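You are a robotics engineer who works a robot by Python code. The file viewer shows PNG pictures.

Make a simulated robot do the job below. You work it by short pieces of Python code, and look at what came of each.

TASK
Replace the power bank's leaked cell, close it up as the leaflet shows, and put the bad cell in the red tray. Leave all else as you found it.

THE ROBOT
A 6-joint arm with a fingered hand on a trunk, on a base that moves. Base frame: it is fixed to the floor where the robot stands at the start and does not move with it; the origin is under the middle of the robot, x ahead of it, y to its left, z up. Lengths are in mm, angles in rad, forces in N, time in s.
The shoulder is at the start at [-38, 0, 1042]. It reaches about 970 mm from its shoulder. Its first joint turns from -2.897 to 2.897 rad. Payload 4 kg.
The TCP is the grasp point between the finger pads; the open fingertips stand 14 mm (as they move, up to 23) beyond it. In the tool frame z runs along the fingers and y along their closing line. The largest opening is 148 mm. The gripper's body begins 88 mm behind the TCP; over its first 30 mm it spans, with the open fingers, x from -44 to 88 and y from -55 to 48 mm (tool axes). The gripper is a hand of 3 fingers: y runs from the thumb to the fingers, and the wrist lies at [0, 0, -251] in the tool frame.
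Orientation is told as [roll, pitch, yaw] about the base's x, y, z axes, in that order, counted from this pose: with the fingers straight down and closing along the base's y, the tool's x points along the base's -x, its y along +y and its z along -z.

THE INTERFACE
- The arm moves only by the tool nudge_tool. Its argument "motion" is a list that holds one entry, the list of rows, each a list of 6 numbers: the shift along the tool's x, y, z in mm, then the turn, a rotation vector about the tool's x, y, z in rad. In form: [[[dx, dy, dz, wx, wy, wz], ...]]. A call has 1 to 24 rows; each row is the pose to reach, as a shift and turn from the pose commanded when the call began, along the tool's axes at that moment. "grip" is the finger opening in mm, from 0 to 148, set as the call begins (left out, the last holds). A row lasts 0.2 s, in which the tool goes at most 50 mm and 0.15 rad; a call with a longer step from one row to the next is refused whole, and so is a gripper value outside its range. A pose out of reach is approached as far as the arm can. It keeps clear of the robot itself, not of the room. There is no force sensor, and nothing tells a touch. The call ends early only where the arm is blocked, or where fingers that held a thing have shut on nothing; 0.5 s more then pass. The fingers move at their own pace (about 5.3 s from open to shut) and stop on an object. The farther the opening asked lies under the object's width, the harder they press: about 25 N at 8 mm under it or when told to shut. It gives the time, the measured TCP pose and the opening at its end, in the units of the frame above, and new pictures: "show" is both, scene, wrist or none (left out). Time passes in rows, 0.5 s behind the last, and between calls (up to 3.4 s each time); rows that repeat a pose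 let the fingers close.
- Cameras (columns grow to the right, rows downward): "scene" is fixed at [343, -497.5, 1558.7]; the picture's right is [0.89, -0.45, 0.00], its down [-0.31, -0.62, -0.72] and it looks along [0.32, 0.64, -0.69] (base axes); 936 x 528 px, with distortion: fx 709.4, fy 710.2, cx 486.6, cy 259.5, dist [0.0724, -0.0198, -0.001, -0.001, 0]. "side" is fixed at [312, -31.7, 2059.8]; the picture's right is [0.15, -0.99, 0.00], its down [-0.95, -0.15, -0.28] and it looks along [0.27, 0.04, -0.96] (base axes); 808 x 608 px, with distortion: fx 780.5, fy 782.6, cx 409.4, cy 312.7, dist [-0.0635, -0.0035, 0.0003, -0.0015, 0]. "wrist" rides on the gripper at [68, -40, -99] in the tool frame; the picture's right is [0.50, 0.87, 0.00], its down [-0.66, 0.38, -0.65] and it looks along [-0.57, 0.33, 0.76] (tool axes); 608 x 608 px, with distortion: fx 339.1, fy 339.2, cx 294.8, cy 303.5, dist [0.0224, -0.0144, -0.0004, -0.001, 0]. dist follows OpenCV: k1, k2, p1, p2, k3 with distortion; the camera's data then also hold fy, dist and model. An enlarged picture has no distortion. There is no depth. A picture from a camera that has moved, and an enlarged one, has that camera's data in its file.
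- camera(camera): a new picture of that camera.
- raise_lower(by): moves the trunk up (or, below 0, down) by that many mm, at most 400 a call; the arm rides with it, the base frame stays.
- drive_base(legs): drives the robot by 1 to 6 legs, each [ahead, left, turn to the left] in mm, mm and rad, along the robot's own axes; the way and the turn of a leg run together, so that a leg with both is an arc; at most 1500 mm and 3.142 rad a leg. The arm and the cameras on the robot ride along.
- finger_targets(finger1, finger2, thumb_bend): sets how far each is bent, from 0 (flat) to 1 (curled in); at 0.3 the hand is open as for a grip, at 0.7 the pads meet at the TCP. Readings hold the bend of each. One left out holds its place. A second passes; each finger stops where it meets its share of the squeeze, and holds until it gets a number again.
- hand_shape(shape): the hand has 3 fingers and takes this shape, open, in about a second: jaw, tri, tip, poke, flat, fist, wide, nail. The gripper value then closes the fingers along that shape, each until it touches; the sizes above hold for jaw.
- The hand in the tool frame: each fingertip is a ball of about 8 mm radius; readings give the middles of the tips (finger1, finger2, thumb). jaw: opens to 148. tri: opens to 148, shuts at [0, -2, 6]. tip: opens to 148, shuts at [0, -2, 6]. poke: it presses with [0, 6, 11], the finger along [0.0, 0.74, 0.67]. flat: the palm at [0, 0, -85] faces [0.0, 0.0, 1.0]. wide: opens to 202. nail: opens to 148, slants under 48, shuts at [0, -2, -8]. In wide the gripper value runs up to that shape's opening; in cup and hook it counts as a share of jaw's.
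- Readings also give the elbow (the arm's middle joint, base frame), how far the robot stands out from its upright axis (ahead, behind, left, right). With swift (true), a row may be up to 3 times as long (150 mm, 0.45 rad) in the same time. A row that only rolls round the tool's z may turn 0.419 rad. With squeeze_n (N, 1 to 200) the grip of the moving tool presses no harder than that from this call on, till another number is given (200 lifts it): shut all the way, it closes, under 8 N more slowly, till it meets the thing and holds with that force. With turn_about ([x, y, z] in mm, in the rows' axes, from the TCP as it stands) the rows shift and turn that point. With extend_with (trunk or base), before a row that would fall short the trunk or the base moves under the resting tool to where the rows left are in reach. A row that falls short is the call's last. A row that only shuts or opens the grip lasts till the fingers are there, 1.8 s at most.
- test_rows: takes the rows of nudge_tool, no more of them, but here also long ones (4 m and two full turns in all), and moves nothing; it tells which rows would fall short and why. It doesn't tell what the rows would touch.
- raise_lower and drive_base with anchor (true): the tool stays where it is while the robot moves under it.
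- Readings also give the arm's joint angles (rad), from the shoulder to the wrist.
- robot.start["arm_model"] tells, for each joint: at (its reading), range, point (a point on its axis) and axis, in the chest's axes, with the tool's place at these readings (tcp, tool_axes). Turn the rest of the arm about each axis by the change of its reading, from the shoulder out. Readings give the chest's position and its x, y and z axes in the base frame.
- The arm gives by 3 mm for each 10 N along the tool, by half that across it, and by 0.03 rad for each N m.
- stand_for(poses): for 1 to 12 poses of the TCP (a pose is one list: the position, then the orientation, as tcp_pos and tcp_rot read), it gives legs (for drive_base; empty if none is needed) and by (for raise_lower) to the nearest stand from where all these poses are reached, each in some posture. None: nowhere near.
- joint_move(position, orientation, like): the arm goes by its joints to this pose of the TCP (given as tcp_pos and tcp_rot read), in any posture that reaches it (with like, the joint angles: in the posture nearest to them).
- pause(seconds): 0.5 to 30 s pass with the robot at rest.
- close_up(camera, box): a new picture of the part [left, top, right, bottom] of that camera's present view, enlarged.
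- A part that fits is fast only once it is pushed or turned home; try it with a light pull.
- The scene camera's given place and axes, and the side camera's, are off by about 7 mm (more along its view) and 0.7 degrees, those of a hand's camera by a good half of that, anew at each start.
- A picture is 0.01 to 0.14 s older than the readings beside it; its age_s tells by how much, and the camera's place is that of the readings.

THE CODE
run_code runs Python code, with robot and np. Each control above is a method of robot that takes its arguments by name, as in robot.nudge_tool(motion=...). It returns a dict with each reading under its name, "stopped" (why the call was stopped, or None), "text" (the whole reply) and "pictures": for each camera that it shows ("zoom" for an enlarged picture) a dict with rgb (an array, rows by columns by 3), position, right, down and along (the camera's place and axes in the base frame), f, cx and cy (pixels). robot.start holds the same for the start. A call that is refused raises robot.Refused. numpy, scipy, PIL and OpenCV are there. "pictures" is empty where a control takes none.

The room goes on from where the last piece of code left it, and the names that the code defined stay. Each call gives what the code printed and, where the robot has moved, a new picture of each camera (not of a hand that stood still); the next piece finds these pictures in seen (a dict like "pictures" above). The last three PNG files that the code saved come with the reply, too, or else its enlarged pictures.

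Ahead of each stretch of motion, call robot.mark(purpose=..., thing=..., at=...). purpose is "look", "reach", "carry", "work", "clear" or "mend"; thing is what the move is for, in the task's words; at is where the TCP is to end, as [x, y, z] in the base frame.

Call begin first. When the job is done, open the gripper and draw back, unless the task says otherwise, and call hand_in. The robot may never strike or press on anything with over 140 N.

Request:
begin()

```text
The code runs in /workdir/runs/start0.
clock: 0.0
tcp_pos: [321.8, -240.5, 1053.8]
tcp_rot: [-0.001, 0.0, 0.0]
grip_width: 148.0
shape: jaw
bend: [0.3, 0.3, 0.3]
fingertips: [[71.2, 41.4, 6.3], [-70.4, 41.1, 6.2], [0.1, -81.7, 5.6]]
joint angles: [0.667, 0.017, 0.0, 1.81, 0.122, 1.173, -2.278]
elbow: [66.0, -26.8, 1403.9]
trunk travel left (down, up): [-193.0, 124.0]
robot x, y, heading: [2.0, -5.7, 0.0]
stands out: [404.0, 310.0, 349.0, 331.0]
chest position: [-67.4, -0.8, 1047.1]
chest axes: [[0.9834, 0.0, -0.1814], [0.0, 1.0, 0.0], [0.1814, 0.0, 0.9834]]
at 0 s; pictures: scene, wrist, side
```

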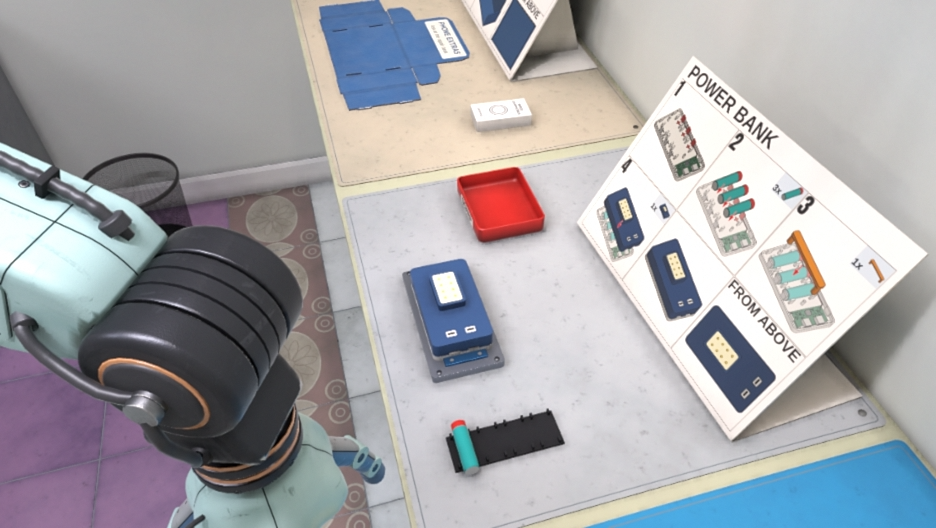

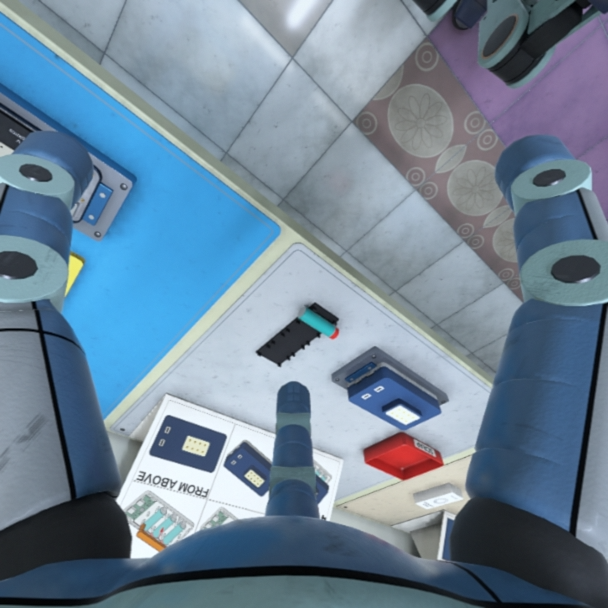

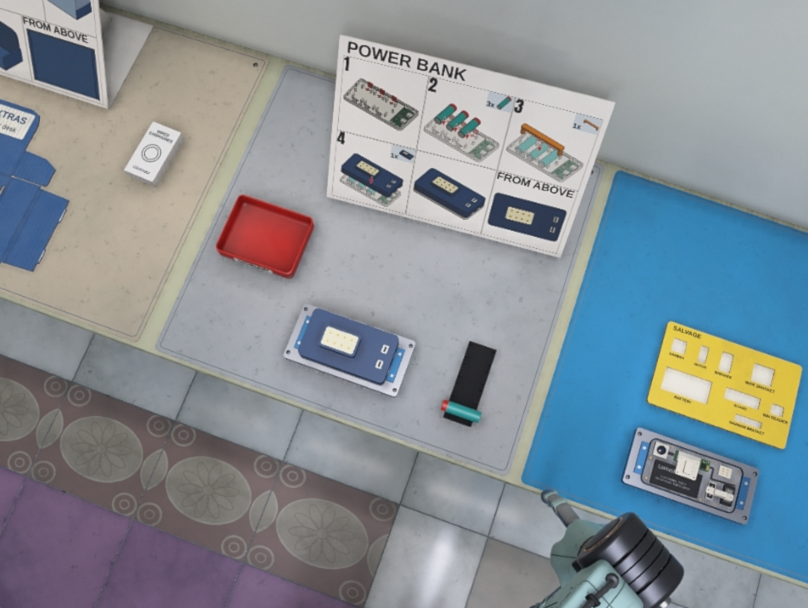

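```python
from PIL import Image
import cv2
def save(p,name): Image.fromarray(p['rgb']).save(name)
Z={}
def zoom(cam,box,name):
    r=robot.close_up(camera=cam,box=box); p=r['pictures']['zoom']; save(p,name+'.png'); Z[name]=p; return p
p=zoom('scene',[570,40,936,440],'a1')
print({k:(v if k!='rgb' else v.shape) for k,v in p.items()})
p=zoom('side',[320,30,620,260],'a2')
p=zoom('scene',[380,240,580,490],'a3')
print(robot.start.keys()); print(robot.start['arm_model'])
```

```text
{'position': array([ 343. , -497.5, 1558.7]), 'right': array([ 0.8939, -0.4483,  0.    ]), 'down': array([-0.311 , -0.62  , -0.7203]), 'along': array([ 0.323 ,  0.6439, -0.6936]), 'f': 939.6, 'cx': 302.7, 'cy': 287.9, 'age_s': 0.02, 'rgb': (526, 936, 3)}
dict_keys(['stopped', 'text', 'clock', 'tcp_pos', 'tcp_rot', 'grip_width', 'shape', 'bend', 'fingertips', 'joint angles', 'elbow', 'trunk travel left (down, up)', 'robot x, y, heading', 'stands out', 'chest position', 'chest axes', 'pictures', 'arm_model'])
{'at': [0.66672, 0.01763, 0.0, 1.80973, 0.12182, 1.17321, -2.27678], 'range': [[-2.86234, 2.86234], [-1.46608, 2.05949], [0.0, 0.0], [0.03491, 2.56563], [-2.86234, 2.86234], [-2.00713, 2.00713], [-3.00197, 3.00197]], 'point': [[30.0, 0.0, -167.5], [30.0, 0.0, 0.0], [31.6, -1.2, 112.3], [65.0, -27.6, 373.7], [156.7, -99.7, 382.4], [335.3, -240.3, 322.8], [348.0, -240.3, 254.0]], 'axis': [[0.0, 0.0, -1.0], [0.6184, 0.7858, 0.0], [0.0, 0.0, 0.0], [0.6184, 0.7858, 0.0], [0.7602, -0.5982, -0.2536], [0.6381, 0.761, 0.1176], [0.1813, -0.0001, -0.9834]], 'slides': [False, False, False, False, False, False, False], 'tcp': [380.8, -240.3, 76.3], 'tool_axes': [[-0.9834, 0.0, -0.1813], [0.0, 1.0, -0.0001], [0.1813, -0.0001, -0.9834]]}
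at 0 s; pictures: a1.png, a2.png, a3.png
```

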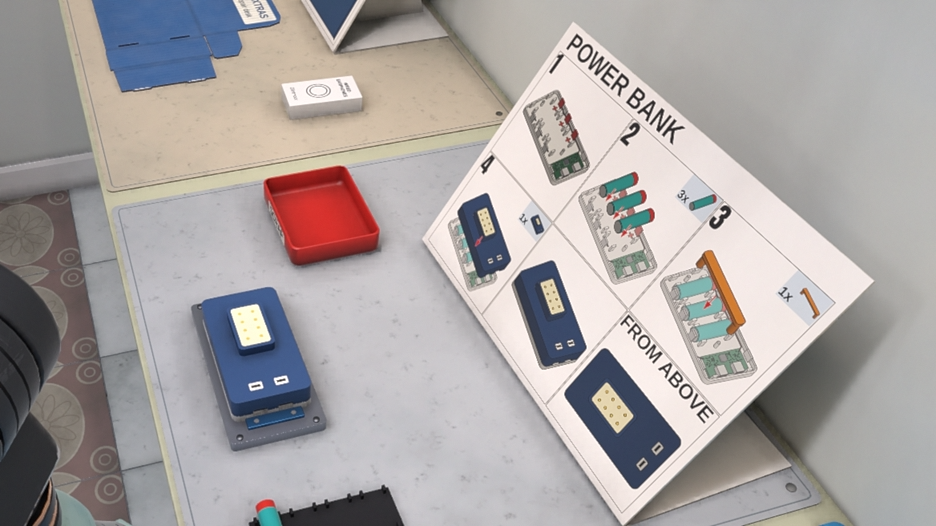

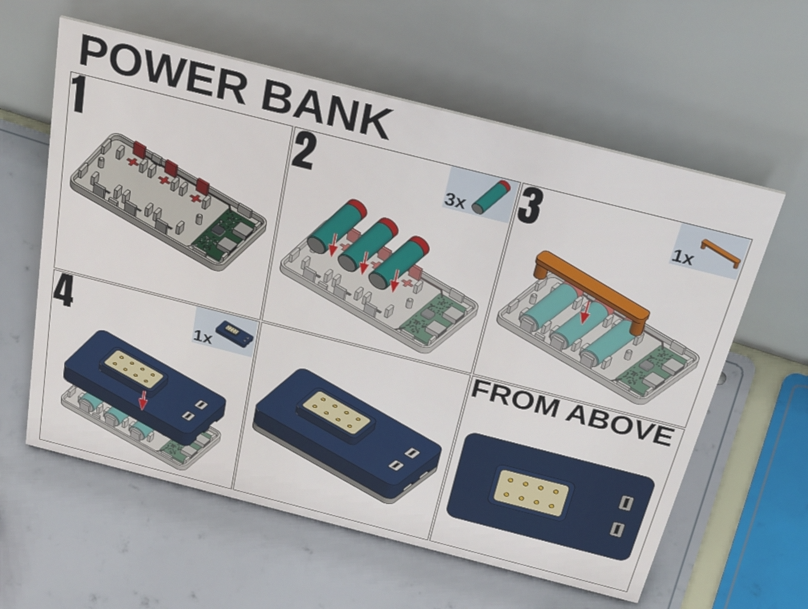

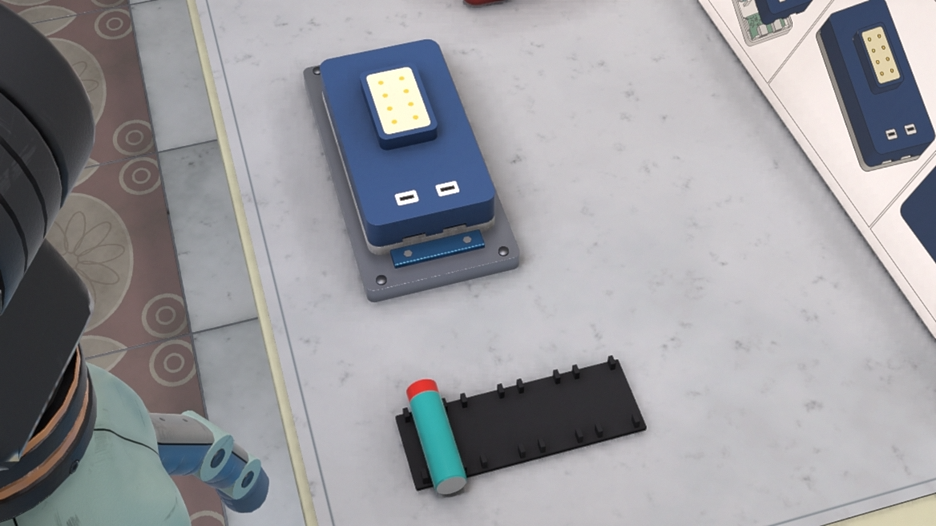

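```python
p=zoom('side',[335,60,505,175],'a1')
p=zoom('side',[490,100,610,190],'a2')
p=zoom('side',[330,135,490,230],'a3')
```

```text
at 0 s; pictures: a1.png, a2.png, a3.png
```

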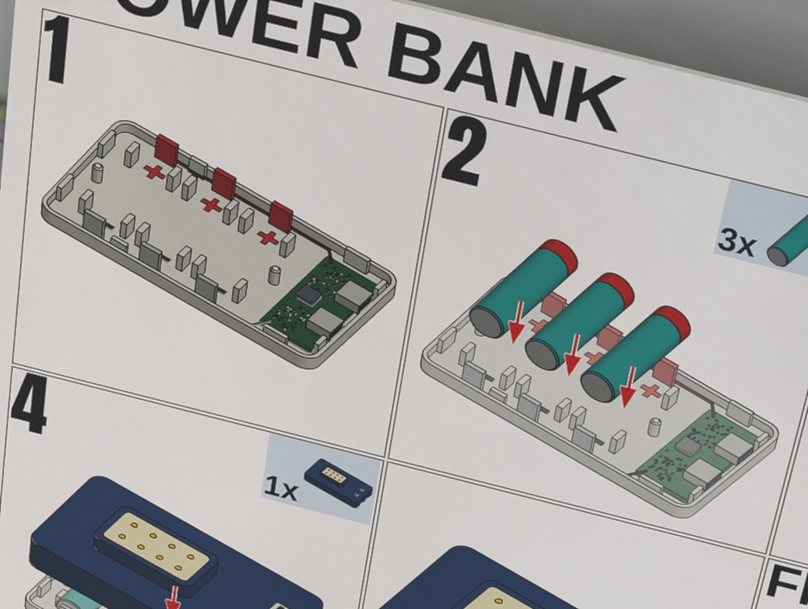

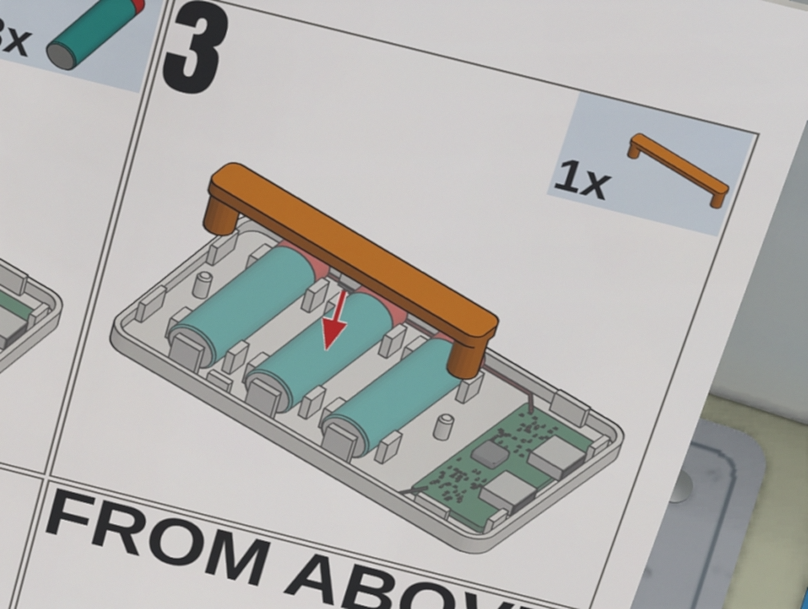

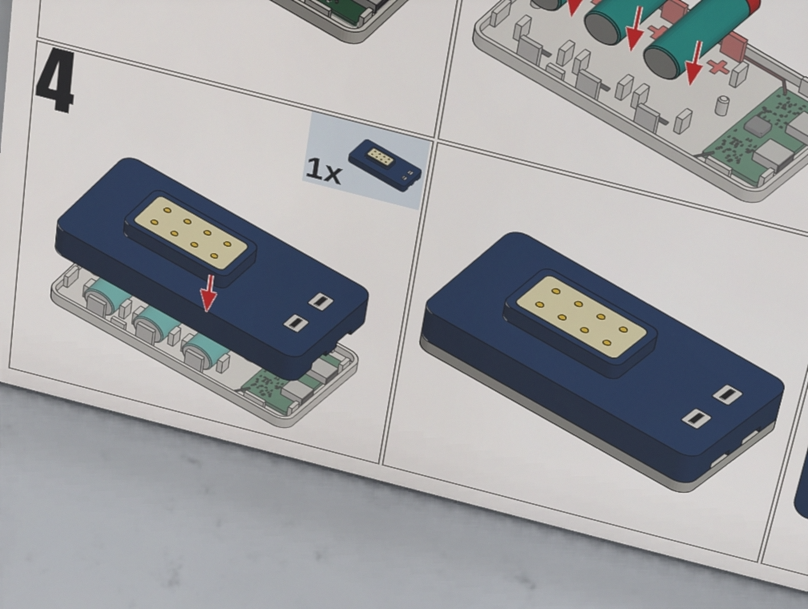

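```python
p=zoom('side',[275,290,425,405],'b1')
p=zoom('scene',[380,250,530,390],'b2')
p=zoom('side',[400,330,535,435],'b3')
```

```text
at 0 s; pictures: b1.png, b2.png, b3.png
```

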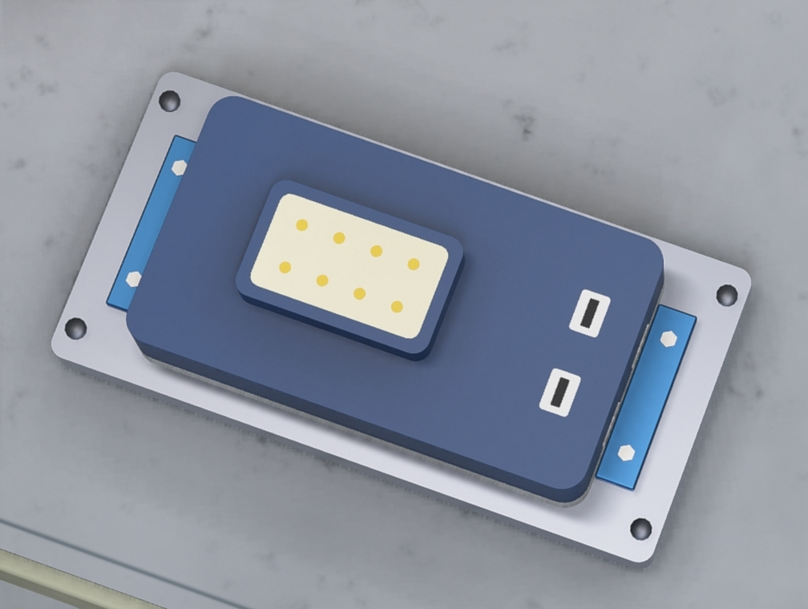

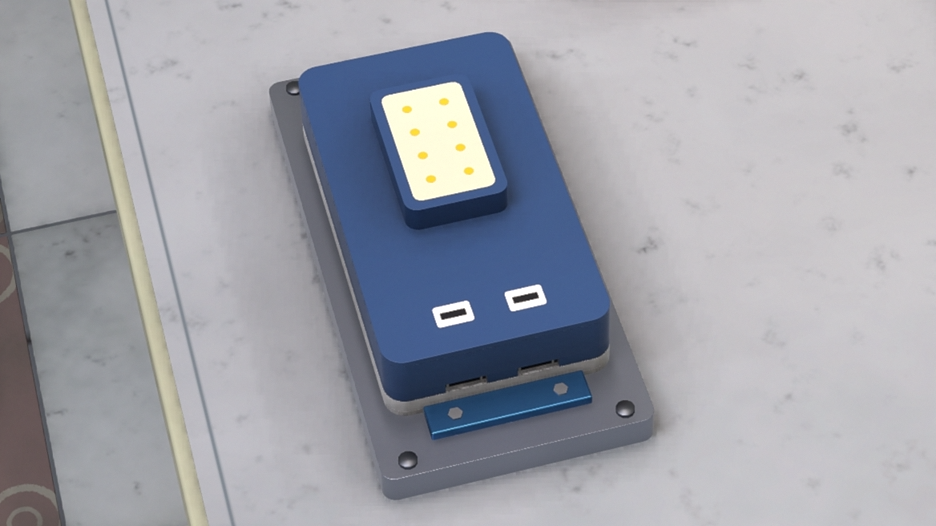

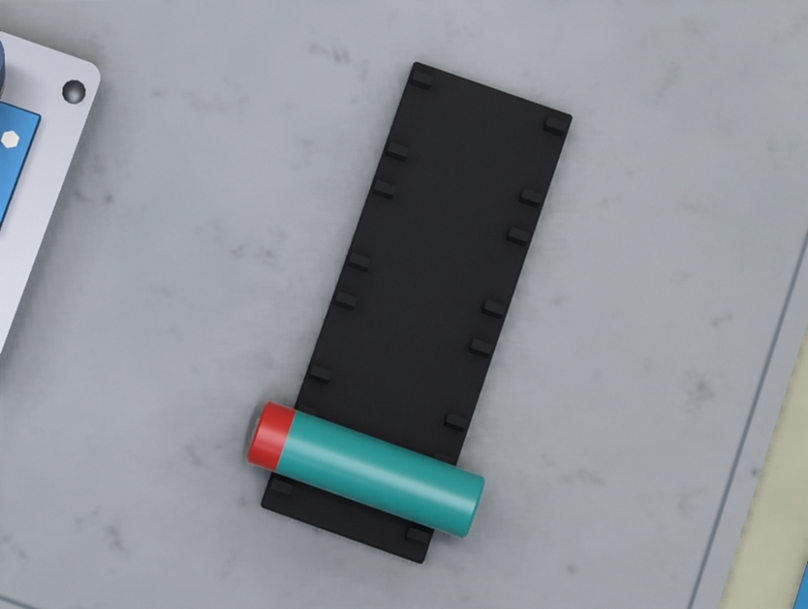

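```python
p=zoom('scene',[610,100,766,188],'c1')
p=zoom('scene',[650,165,810,260],'c2')
p=zoom('scene',[730,220,910,340],'c3')
```

```text
at 0 s; pictures: c1.png, c2.png, c3.png
```

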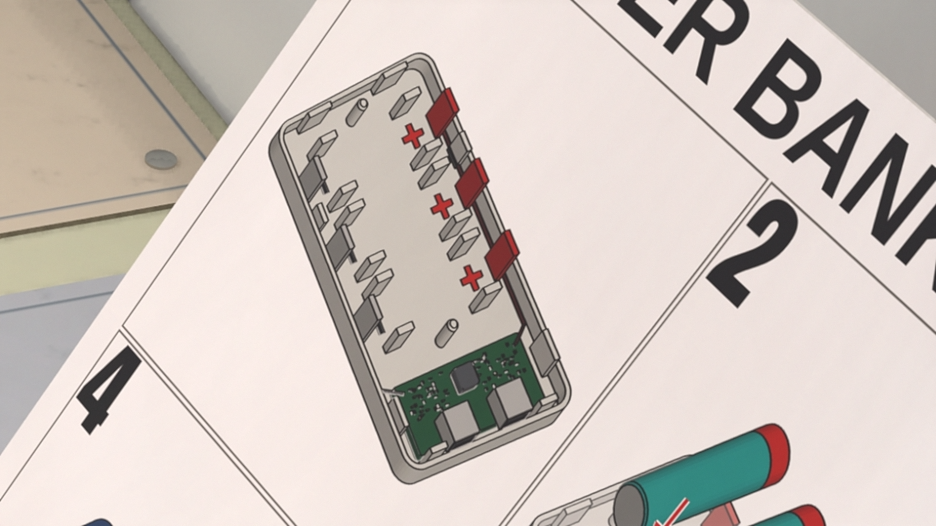

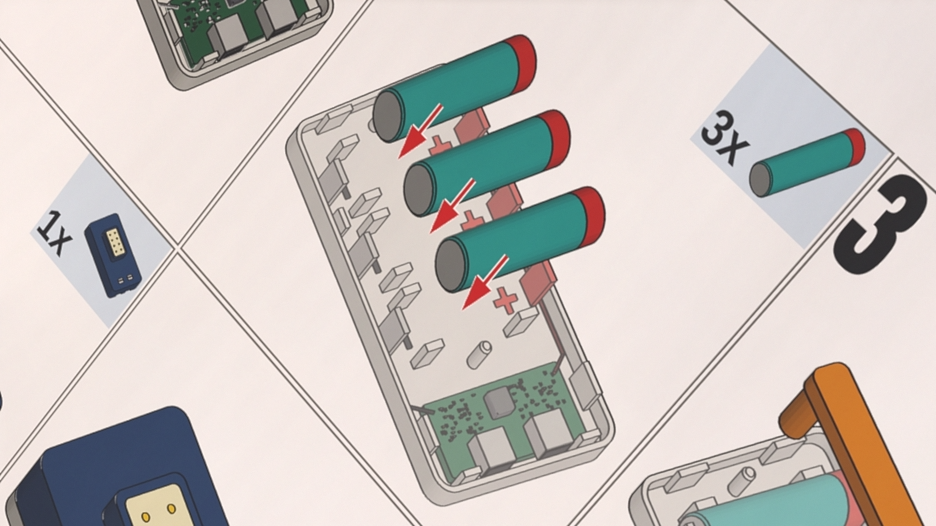

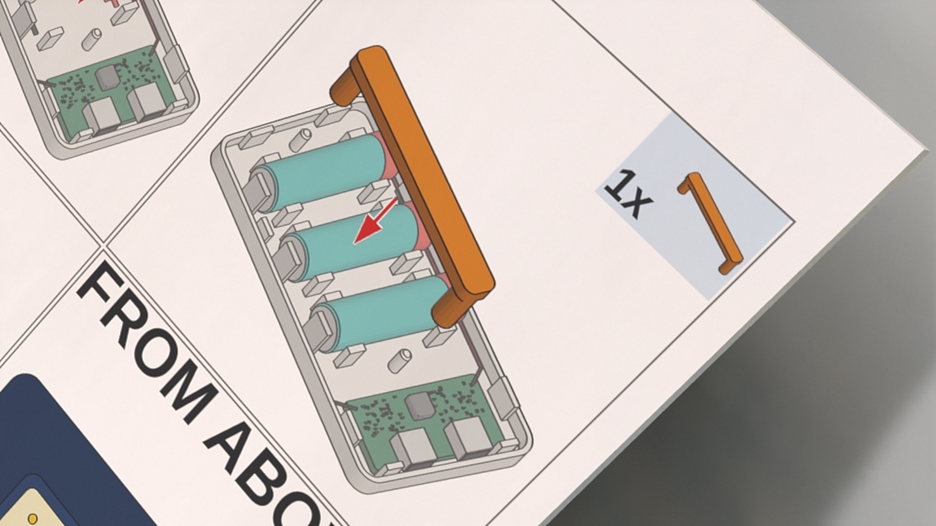

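```python
np.set_printoptions(precision=2,suppress=True,linewidth=150)
def ray(p,u,v):
    if 'dist' in p and p['dist'] is not None:
        K=np.array([[p['f'],0,p['cx']],[0,p.get('fy',p['f']),p['cy']],[0,0,1.]])
        x,y=cv2.undistortPoints(np.array([[[u,v]]],float),K,np.array(p['dist'],float))[0,0]
    else:
        x=(u-p['cx'])/p['f']; y=(v-p['cy'])/p.get('fy',p['f'])
    d=x*np.array(p['right'])+y*np.array(p['down'])+np.array(p['along'])
    return np.array(p['position'],float),d/np.linalg.norm(d)
def tri(*rays):
    A=np.zeros((3,3));b=np.zeros(3)
    for o,d in rays:
        M=np.eye(3)-np.outer(d,d);A+=M;b+=M@o
    X=np.linalg.solve(A,b)
    return X,[round(float(np.linalg.norm(np.cross(X-o,d))),2) for o,d in rays]
def onz(p,u,v,z):
    o,d=ray(p,u,v); return o+d*(z-o[2])/d[2]
pairs={'sBL':((76,328),(293,89)),'sBR':((640,529),(407,460)),'sTR':((727,295),(625,409)),
'l1':((302,225),(443,102)),'l4':((413,264),(468,171)),'l5':((285,267),(406,109)),'l8':((397,307),(430,179)),
'u1':((590,313),(525,297)),'u2':((560,392),(453,314))}
for k,(a,b) in pairs.items(): print(k,*tri(ray(Z['b1'],*a),ray(Z['b2'],*b)))
for c,p in robot.start['pictures'].items(): print(c,{k:(v if k!='rgb' else v.shape) for k,v in p.items()})
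p=zoom('wrist',[325,330,455,460],'w1');print({k:(v if k!='rgb' else v.shape) for k,v in p.items()})
p=zoom('wrist',[245,280,355,390],'w2')
p=zoom('wrist',[350,405,460,515],'w3')
```

```text
sBL [567.51 207.11 825.8 ] [1.74, 1.74]
sBR [534.58  26.75 822.69] [2.9, 2.9]
sTR [610.21  11.74 824.47] [3.02, 3.02]
l1 [601.43 139.09 864.55] [2.25, 2.25]
l4 [595.15 104.32 863.81] [2.47, 2.47]
l5 [587.89 141.74 864.69] [2.22, 2.22]
l8 [581.43 106.72 863.94] [2.46, 2.46]
u1 [591.25  50.46 853.34] [2.78, 2.78]
u2 [566.23  55.47 852.27] [2.74, 2.74]
scene {'position': array([ 343. , -497.5, 1558.7]), 'right': array([ 0.89, -0.45,  0.  ]), 'down': array([-0.31, -0.62, -0.72]), 'along': array([ 0.32,  0.64, -0.69]), 'f': 709.4, 'cx': 486.6, 'cy': 259.5, 'fy': 710.2, 'dist': array([ 0.07, -0.02, -0.  , -0.  ,  0.  ]), 'model': 'radial', 'age_s': 0.02, 'rgb': (528, 936, 3)}
wrist {'position': array([ 251.6, -279.5, 1154.2]), 'right': array([-0.5 ,  0.87,  0.  ]), 'down': array([0.66, 0.38, 0.65]), 'along': array([ 0.57,  0.33, -0.76]), 'f': 339.1, 'cx': 294.8, 'cy': 303.5, 'fy': 339.2, 'dist': array([ 0.02, -0.01, -0.  , -0.  ,  0.  ]), 'model': 'radial', 'age_s': 0.022, 'rgb': (608, 608, 3)}
side {'position': array([ 312. ,  -31.7, 2059.8]), 'right': array([ 0.15, -0.99,  0.  ]), 'down': array([-0.95, -0.15, -0.28]), 'along': array([ 0.27,  0.04, -0.96]), 'f': 780.5, 'cx': 409.4, 'cy': 312.7, 'fy': 782.6, 'dist': array([-0.06, -0.  ,  0.  , -0.  ,  0.  ]), 'model': 'radial', 'age_s': 0.044, 'rgb': (608, 808, 3)}
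{'position': array([ 251.6, -279.5, 1154.2]), 'right': array([-0.5 ,  0.87,  0.  ]), 'down': array([0.66, 0.38, 0.65]), 'along': array([ 0.57,  0.33, -0.76]), 'f': 1591.0, 'cx': -141.7, 'cy': -123.9, 'age_s': 0.022, 'rgb': (608, 608, 3)}
at 0 s; pictures: w1.png, w2.png, w3.png
```

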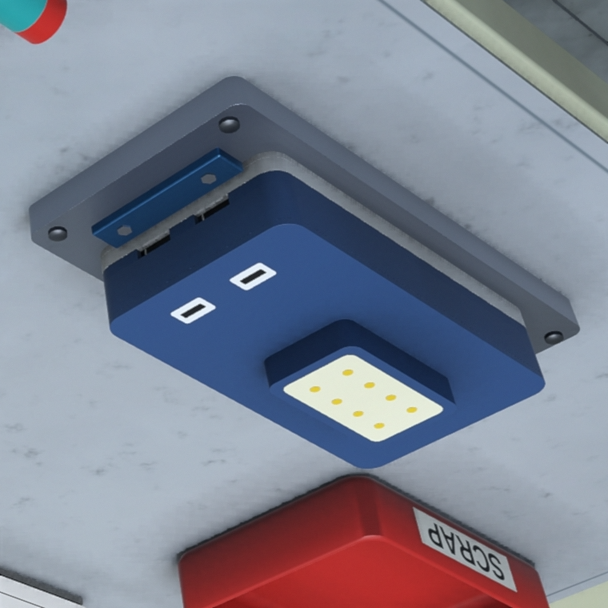

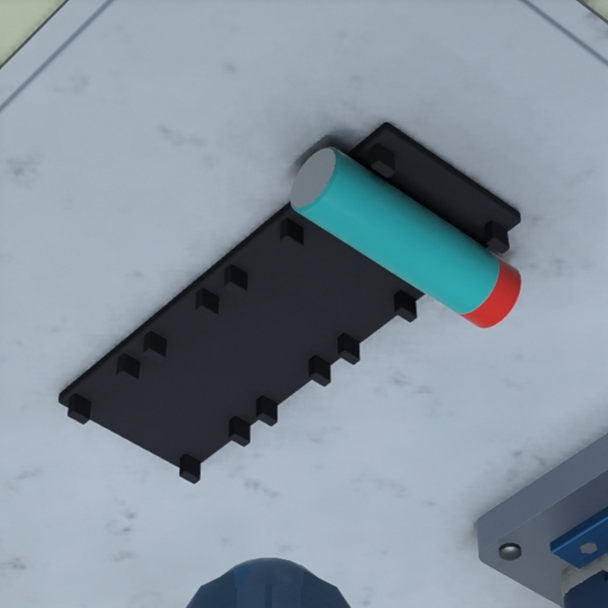

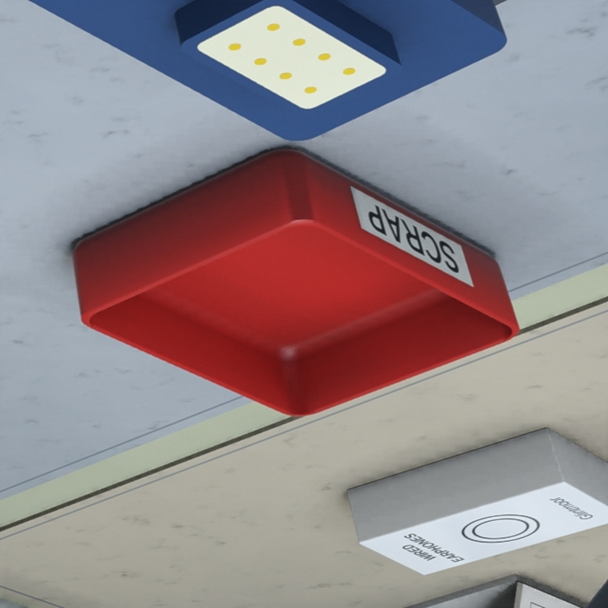

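```python
w={'sBR':(229,124),'sTR':(58,233),'sBL':(554,337),'u2':(253,276),'u1':(193,310),'l8':(348,372),'l5':(412,409),'l4':(315,389),'l1':(379,425)}
for k,(a,b) in pairs.items(): print(k,*tri(ray(Z['b1'],*a),ray(Z['b2'],*b),ray(Z['w1'],*w[k])),'|',*tri(ray(Z['b1'],*a),ray(Z['w1'],*w[k])))
def proj(p,X):
    X=np.atleast_2d(X)-p['position']
    c=np.stack([X@p['right'],X@p['down'],X@p['along']],-1)
    x=c[...,0]/c[...,2];y=c[...,1]/c[...,2]
    if p.get('dist') is not None:
        k1,k2,p1,p2,k3=p['dist'];r2=x*x+y*y;s=1+k1*r2+k2*r2**2+k3*r2**3
        x,y=x*s+2*p1*x*y+p2*(r2+2*x*x),y*s+p1*(r2+2*y*y)+2*p2*x*y
    return np.stack([x*p['f']+p['cx'],y*p.get('fy',p['f'])+p['cy']],-1)
def ortho(p,z,x0,x1,y0,y1,s,name,step=50):
    xs=np.arange(x1,x0,-1/s);ys=np.arange(y1,y0,-1/s)
    X,Y=np.meshgrid(xs,ys,indexing='ij');P=np.stack([X,Y,np.full_like(X,z)],-1)
    uv=proj(p,P).astype(np.float32)
    im=cv2.remap(p['rgb'],uv[...,0],uv[...,1],cv2.INTER_CUBIC).copy()
    for x in np.arange(np.ceil(x0/step)*step,x1,step):
        r=int(round((x1-x)*s));cv2.line(im,(0,r),(im.shape[1],r),(0,160,0),1);cv2.putText(im,str(int(x)),(2,r-2),0,0.4,(0,0,0),1)
    for y in np.arange(np.ceil(y0/step)*step,y1,step):
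        c=int(round((y1-y)*s));cv2.line(im,(c,0),(c,im.shape[0]),(0,160,0),1);cv2.putText(im,str(int(y)),(c+2,12),0,0.4,(0,0,0),1)
    Image.fromarray(im).save(name)
p=zoom('side',[140,20,760,490],'o0')
ortho(p,812,400,950,-250,480,1.3,'o1.png')
p=zoom('scene',[150,380,410,526],'h1')
p=zoom('side',[520,470,700,606],'h2')
```

```text
sBL [569.9  208.8  818.35] [2.56, 4.09, 4.04] | [570.07 208.13 815.16] [2.44, 2.44]
sBR [536.03  27.02 816.88] [3.31, 4.01, 3.22] | [535.01  25.99 814.8 ] [2.44, 2.44]
sTR [612.24  12.27 817.12] [3.24, 4.69, 3.52] | [611.13  11.07 814.67] [2.23, 2.23]
l1 [603.93 140.35 857.24] [2.95, 4.32, 4.01] | [603.69 139.39 854.3 ] [2.54, 2.54]
l4 [597.41 105.23 857.03] [3.1, 4.19, 3.78] | [596.9  104.22 854.38] [2.54, 2.54]
l5 [590.31 143.12 857.23] [2.89, 4.34, 3.94] | [590.04 142.16 854.27] [2.44, 2.44]
l8 [583.58 107.71 857.13] [3.05, 4.17, 3.68] | [583.04 106.7  854.52] [2.45, 2.45]
u1 [593.33  51.19 846.19] [3.18, 4.49, 3.63] | [592.48  50.04 843.63] [2.35, 2.35]
u2 [568.    56.09 845.97] [3.17, 4.11, 3.32] | [567.1   55.03 843.73] [2.34, 2.34]
at 0 s; pictures: o1.png, h1.png, h2.png
```

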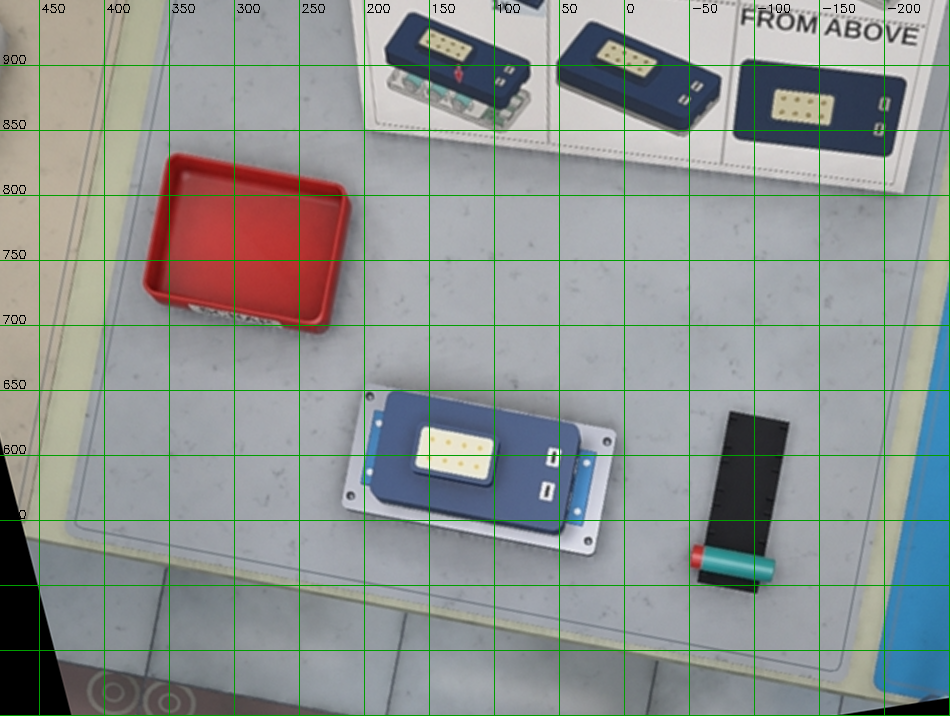

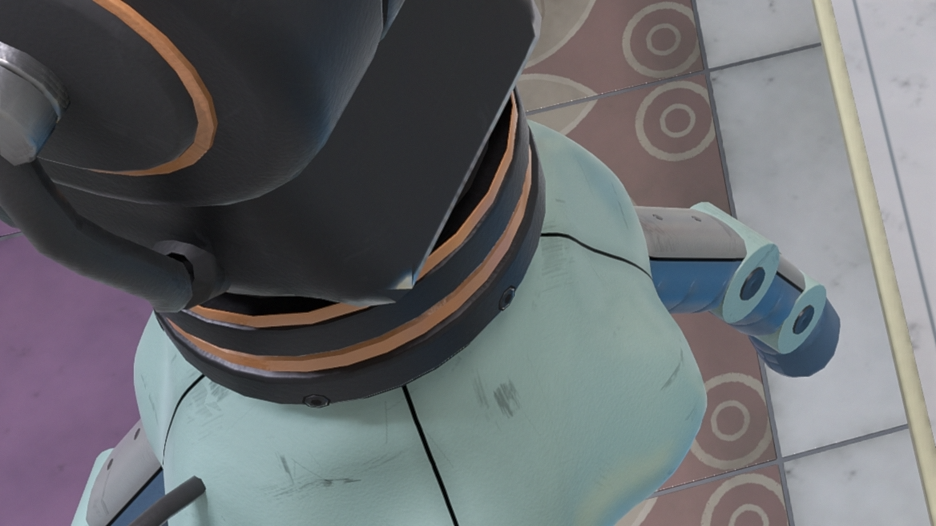

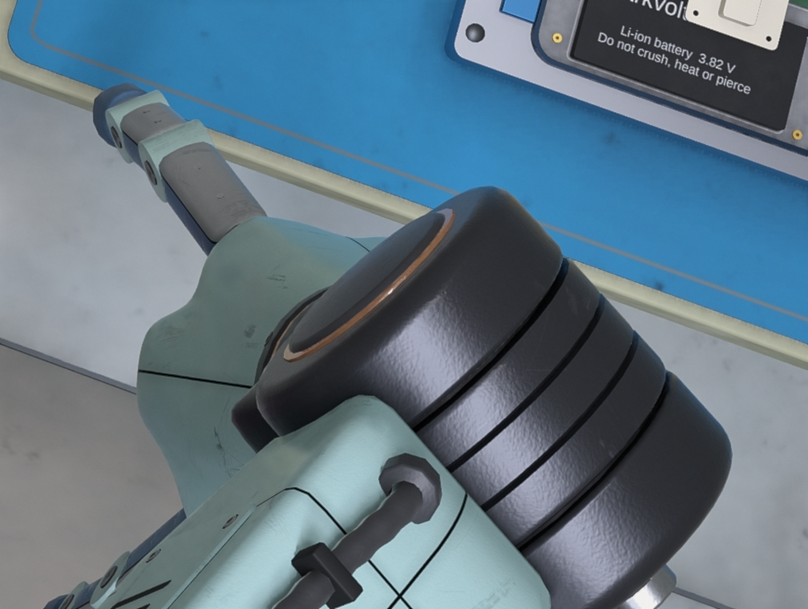

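```python
from scipy.spatial.transform import Rotation as Rot
R0=np.diag([-1.,1,-1])
def Rrpy(rpy): return Rot.from_euler('xyz',rpy).as_matrix()@R0
def Ryaw(deg): return Rrpy([0,0,np.radians(deg)])
CMD={'p':np.array(robot.start['tcp_pos'],float),'R':Rrpy([0,0,0])}
LOG=[]
def rows_of(poses):
    out=[]
    for p,R in poses:
        out.append([float(v) for v in np.r_[CMD['R'].T@(np.array(p)-CMD['p']),Rot.from_matrix(CMD['R'].T@R).as_rotvec()]])
    return out
def report(r):
    print('t',r['clock'],'stopped',r['stopped'],'tcp',r['tcp_pos'],r['tcp_rot'],'grip',r['grip_width'],'bend',r['bend'],'\n tips',r['fingertips'],'\n cmd',CMD['p'],'err',np.array(r['tcp_pos'])-CMD['p'],'rot err mrad',1000*Rot.from_matrix(Rrpy(r['tcp_rot'])@CMD['R'].T).as_rotvec(),'q',r['joint angles'])
def go(poses,**kw):
    global last
    r=robot.nudge_tool(motion=[rows_of(poses)],**kw)
    CMD['p']=np.array(poses[-1][0],float);CMD['R']=poses[-1][1]
    last=r;LOG.append((dict(CMD),r));report(r)
    if r['stopped']: print(r['text'])
    return r
def line(p1,R1=None,n=5,ease=True,p0=None,Ra=None):
    p0=CMD['p'] if p0 is None else np.array(p0,float);Ra=CMD['R'] if Ra is None else Ra
    R1=Ra if R1 is None else R1
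    rv=Rot.from_matrix(R1@Ra.T).as_rotvec();out=[]
    for i in range(1,n+1):
        s=i/n
        if ease: s=0.5*s+0.5*(s*s*(3-2*s))
        out.append((p0+(np.array(p1)-p0)*s,Rot.from_rotvec(rv*s).as_matrix()@Ra))
    return out
p=zoom('side',[275,290,425,405],'b1')
ortho(Z['b1'],845,520,660,0,220,4,'o1.png',20)
for nm,pp,yw in [('cover',[606,108,848],-100.3),('cell',[590,120,835],-179),('spare',[515,-80,830],-100),('tray',[755,285,850],-10),('park',[735,20,830],-100)]:
    print(nm,robot.test_rows(motion=[rows_of([(np.array(pp)+[0,0,100],Ryaw(yw)),(np.array(pp),Ryaw(yw))])])['text'])
```

```text
cover every row is in reach
fingertips at the last pose, as now bent (base frame): [[658.0, 171.0, 841.0], [633.0, 31.0, 841.0], [525.0, 123.0, 841.0]]
cell every row is in reach
fingertips at the last pose, as now bent (base frame): [[661.0, 80.0, 828.0], [519.0, 78.0, 828.0], [588.0, 202.0, 828.0]]
spare every row is in reach
fingertips at the last pose, as now bent (base frame): [[567.0, -17.0, 823.0], [542.0, -157.0, 823.0], [434.0, -66.0, 823.0]]
tray would fall short: row 1, 2 (row 1: the arm is stretched; short by 171.0 mm and 0.035 rad; no clear posture reaches the last pose from here; it does with the base 200.0 mm ahead and 0.0 to the left; with extend_with the robot looks for a place from which the rows are in reach)
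fingertips at the last pose, as now bent (base frame): [[691.0, 338.0, 843.0], [831.0, 313.0, 843.0], [740.0, 204.0, 843.0]]
park would fall short: row 1, 2 (row 1: the arm is stretched; short by 79.0 mm and 0.262 rad; no clear posture reaches the last pose from here; it does with the base 100.0 mm ahead and 0.0 to the left; it does with the tool turned by [0.297, -0.436, 0.0] rad about the base axes; with extend_with the robot looks for a place from which the rows are in reach)
fingertips at the last pose, as now bent (base frame): [[787.0, 83.0, 823.0], [762.0, -57.0, 823.0], [654.0, 34.0, 823.0]]
at 0 s; pictures: scene, wrist, side, b1.png, o1.png
```

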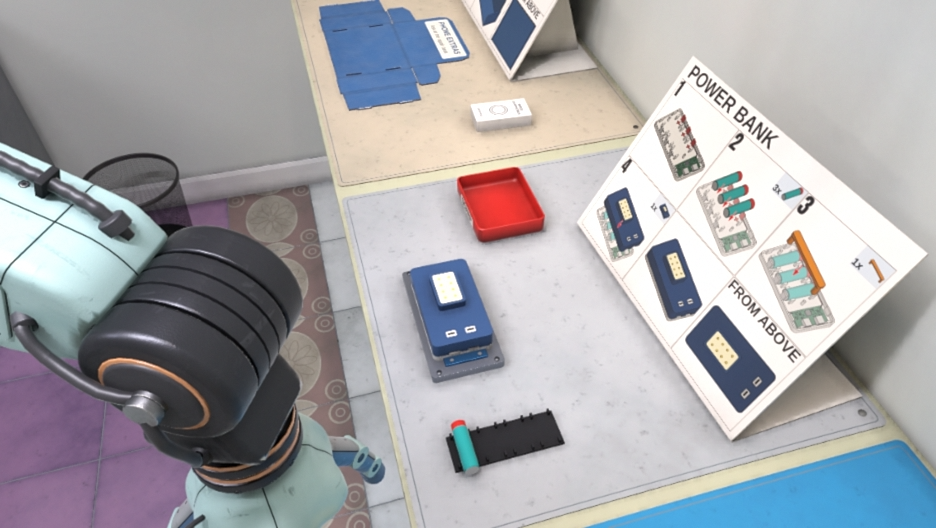

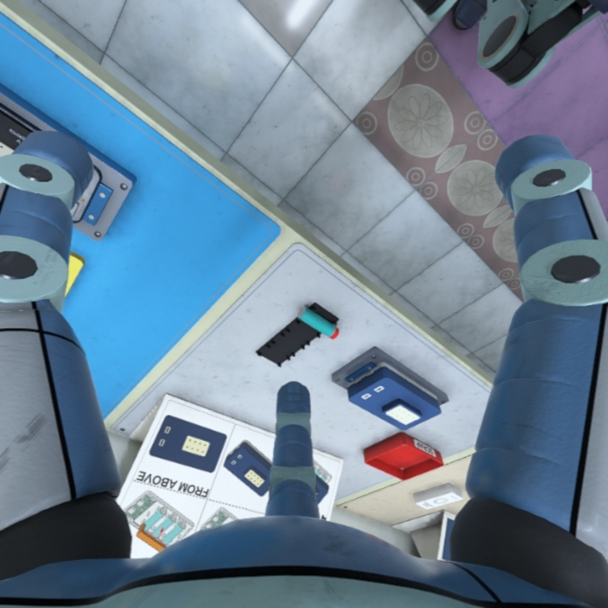

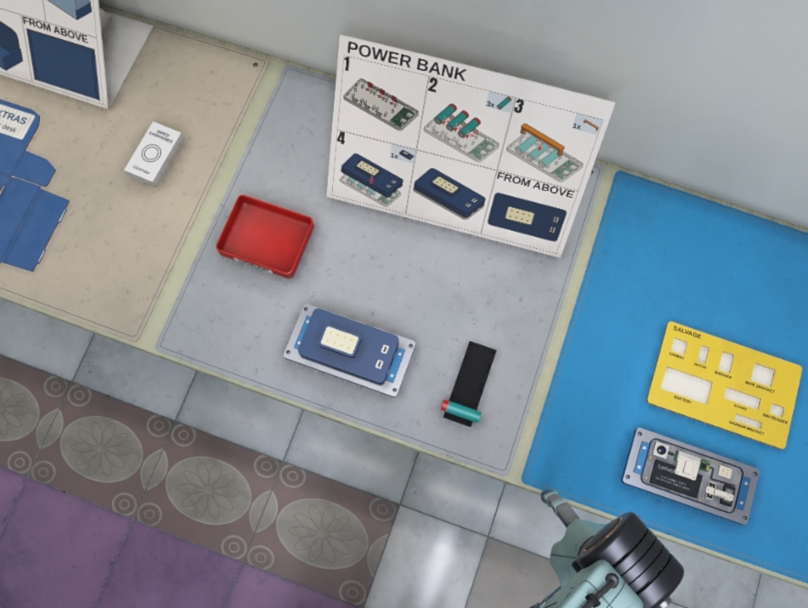

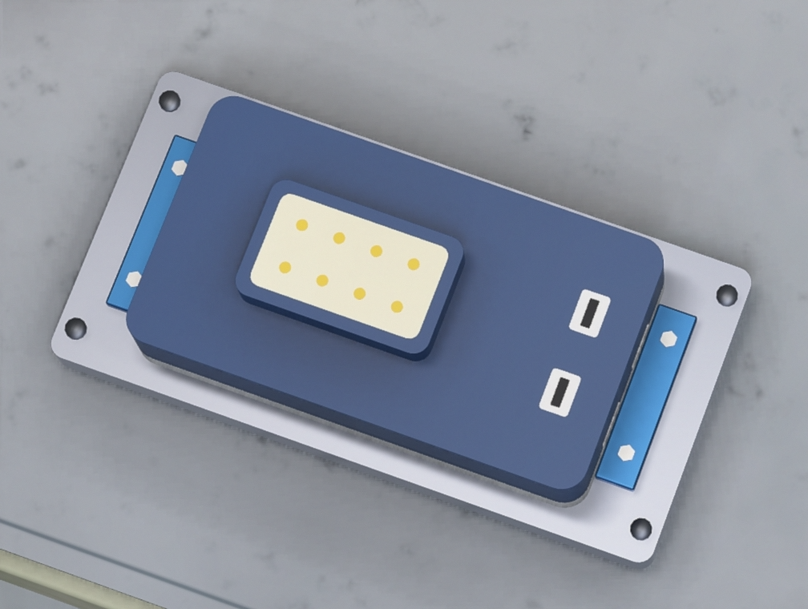

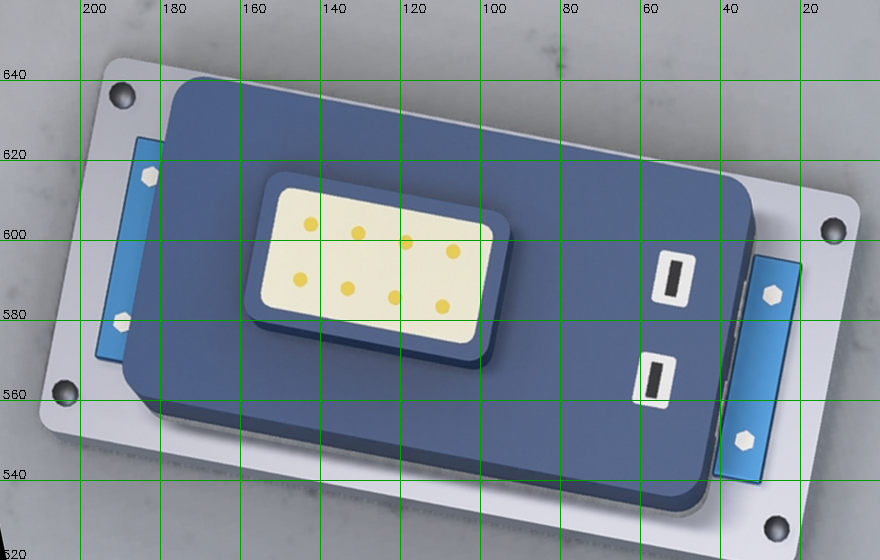

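```python
def P6(p,yw): return [float(v) for v in p]+[0,0,float(np.radians(yw))]
ps=[P6([606,108,848],-100),P6([606,108,930],-100),P6([515,-80,825],-100),P6([745,280,830],-10),P6([745,280,890],-10),P6([735,20,830],-100),P6([735,20,890],-100)]
r=robot.stand_for(poses=ps);print(r['text'])
ps2=ps[:3]+ps[5:]
r=robot.stand_for(poses=ps2);print(r['text'])
W0=robot.start['pictures']['wrist']
for uv in [(515,85),(497,40),(465,25),(430,15)]: print(uv,onz(W0,*uv,0),onz(W0,*uv,100))
p=zoom('wrist',[400,0,608,208],'h1')
p=zoom('scene',[60,130,460,400],'h2')
```

```text
legs: [[225.0, 150.0, 0.0]]
by: 0.0
legs: [[225.0, 0.0, 0.0]]
by: 0.0
(515, 85) [ 78.62 353.56   0.  ] [ 93.6  298.71 100.  ]
(497, 40) [ 35.27 223.11   0.  ] [ 54.02 179.56 100.  ]
(465, 25) [ 56.44 124.4    0.  ] [ 73.34  89.41 100.  ]
(430, 15) [87.73 30.45  0.  ] [101.93   3.6  100.  ]
at 0 s; pictures: scene, wrist, side, h1.png, h2.png
```

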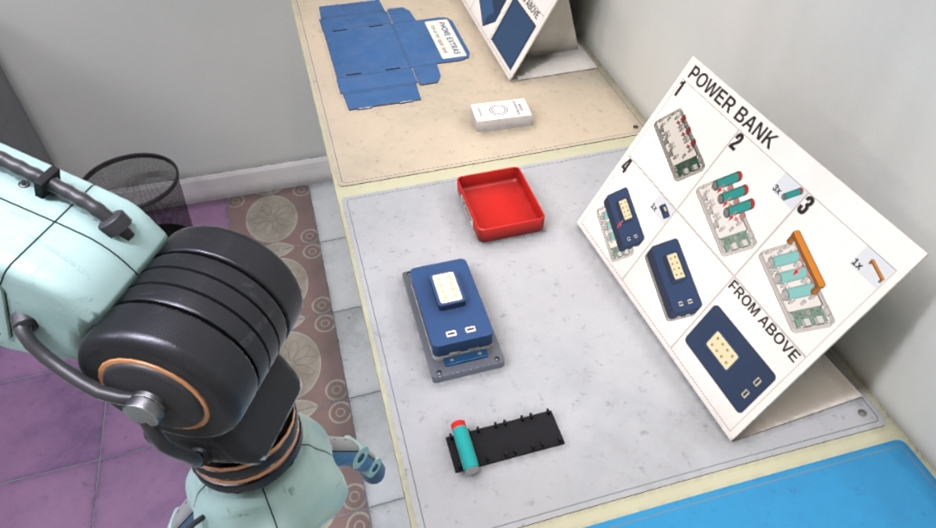

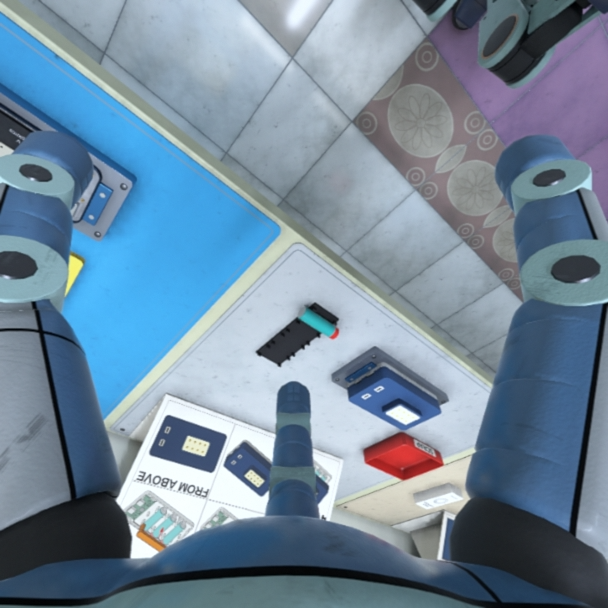

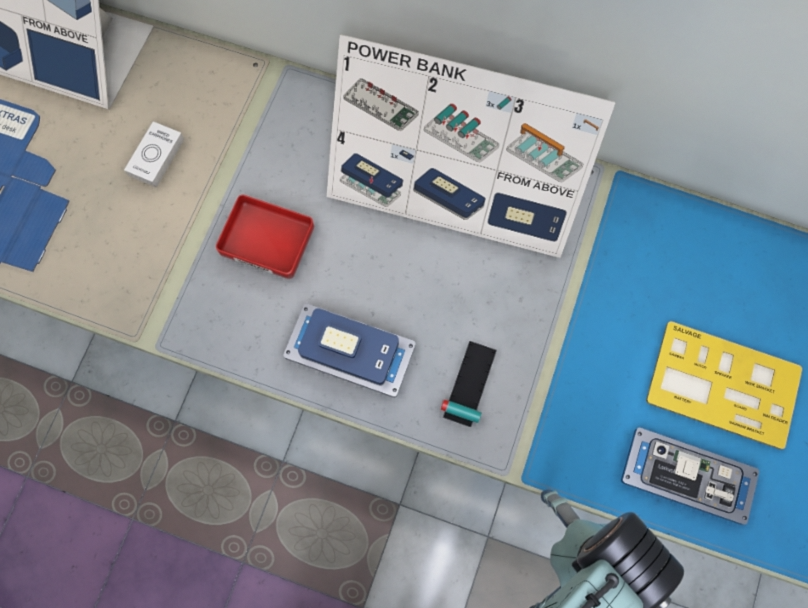

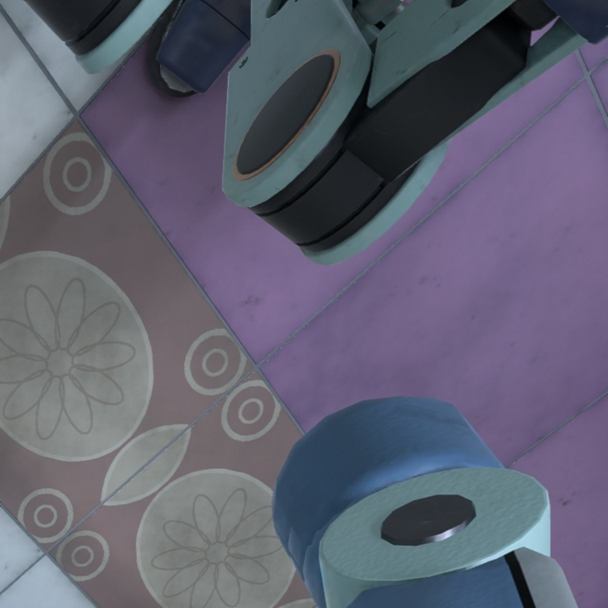

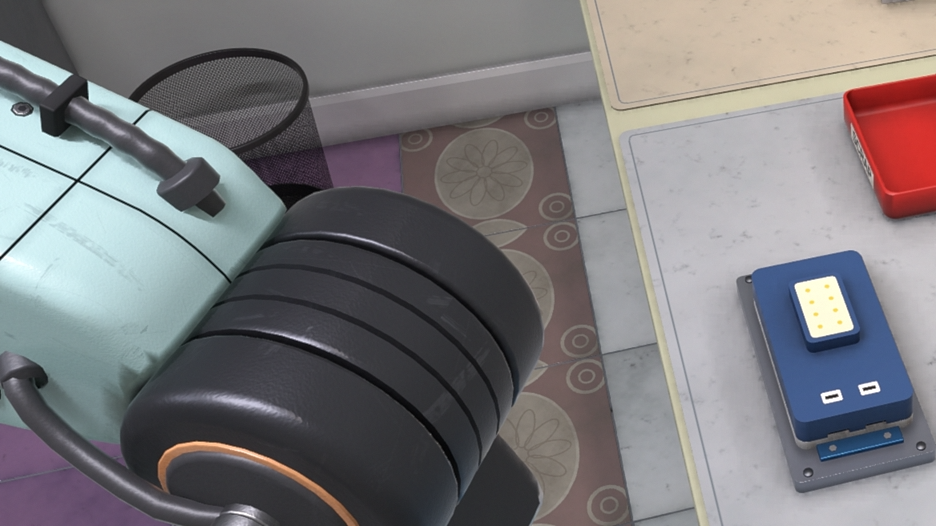

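```python
Z['w1_0']=Z['w1'];Z['w2_0']=Z['w2']
robot.mark(purpose='reach',thing="power bank's cover",at=[522,-110,1054])
r=robot.drive_base(legs=[[200,130,0]]);print(r['text']);last=r
```

```text
clock: 1.9
tcp_pos: [518.1, -113.7, 1053.3]
tcp_rot: [0.001, -0.001, -0.003]
grip_width: 148.0
shape: jaw
bend: [0.3, 0.3, 0.3]
fingertips: [[71.2, 41.4, 6.3], [-70.4, 41.1, 6.2], [0.1, -81.7, 5.6]]
joint angles: [0.667, 0.017, 0.0, 1.81, 0.122, 1.173, -2.276]
elbow: [263.8, 101.7, 1403.1]
trunk travel left (down, up): [-193.0, 124.0]
robot x, y, heading: [201.0, 127.2, -0.004]
stands out: [403.0, 311.0, 348.0, 332.0]
chest position: [130.7, 129.0, 1047.7]
chest axes: [[0.9835, -0.0033, -0.1808], [0.0035, 1.0, 0.0004], [0.1808, -0.001, 0.9835]]
at 2 s; pictures: scene, wrist, side
```

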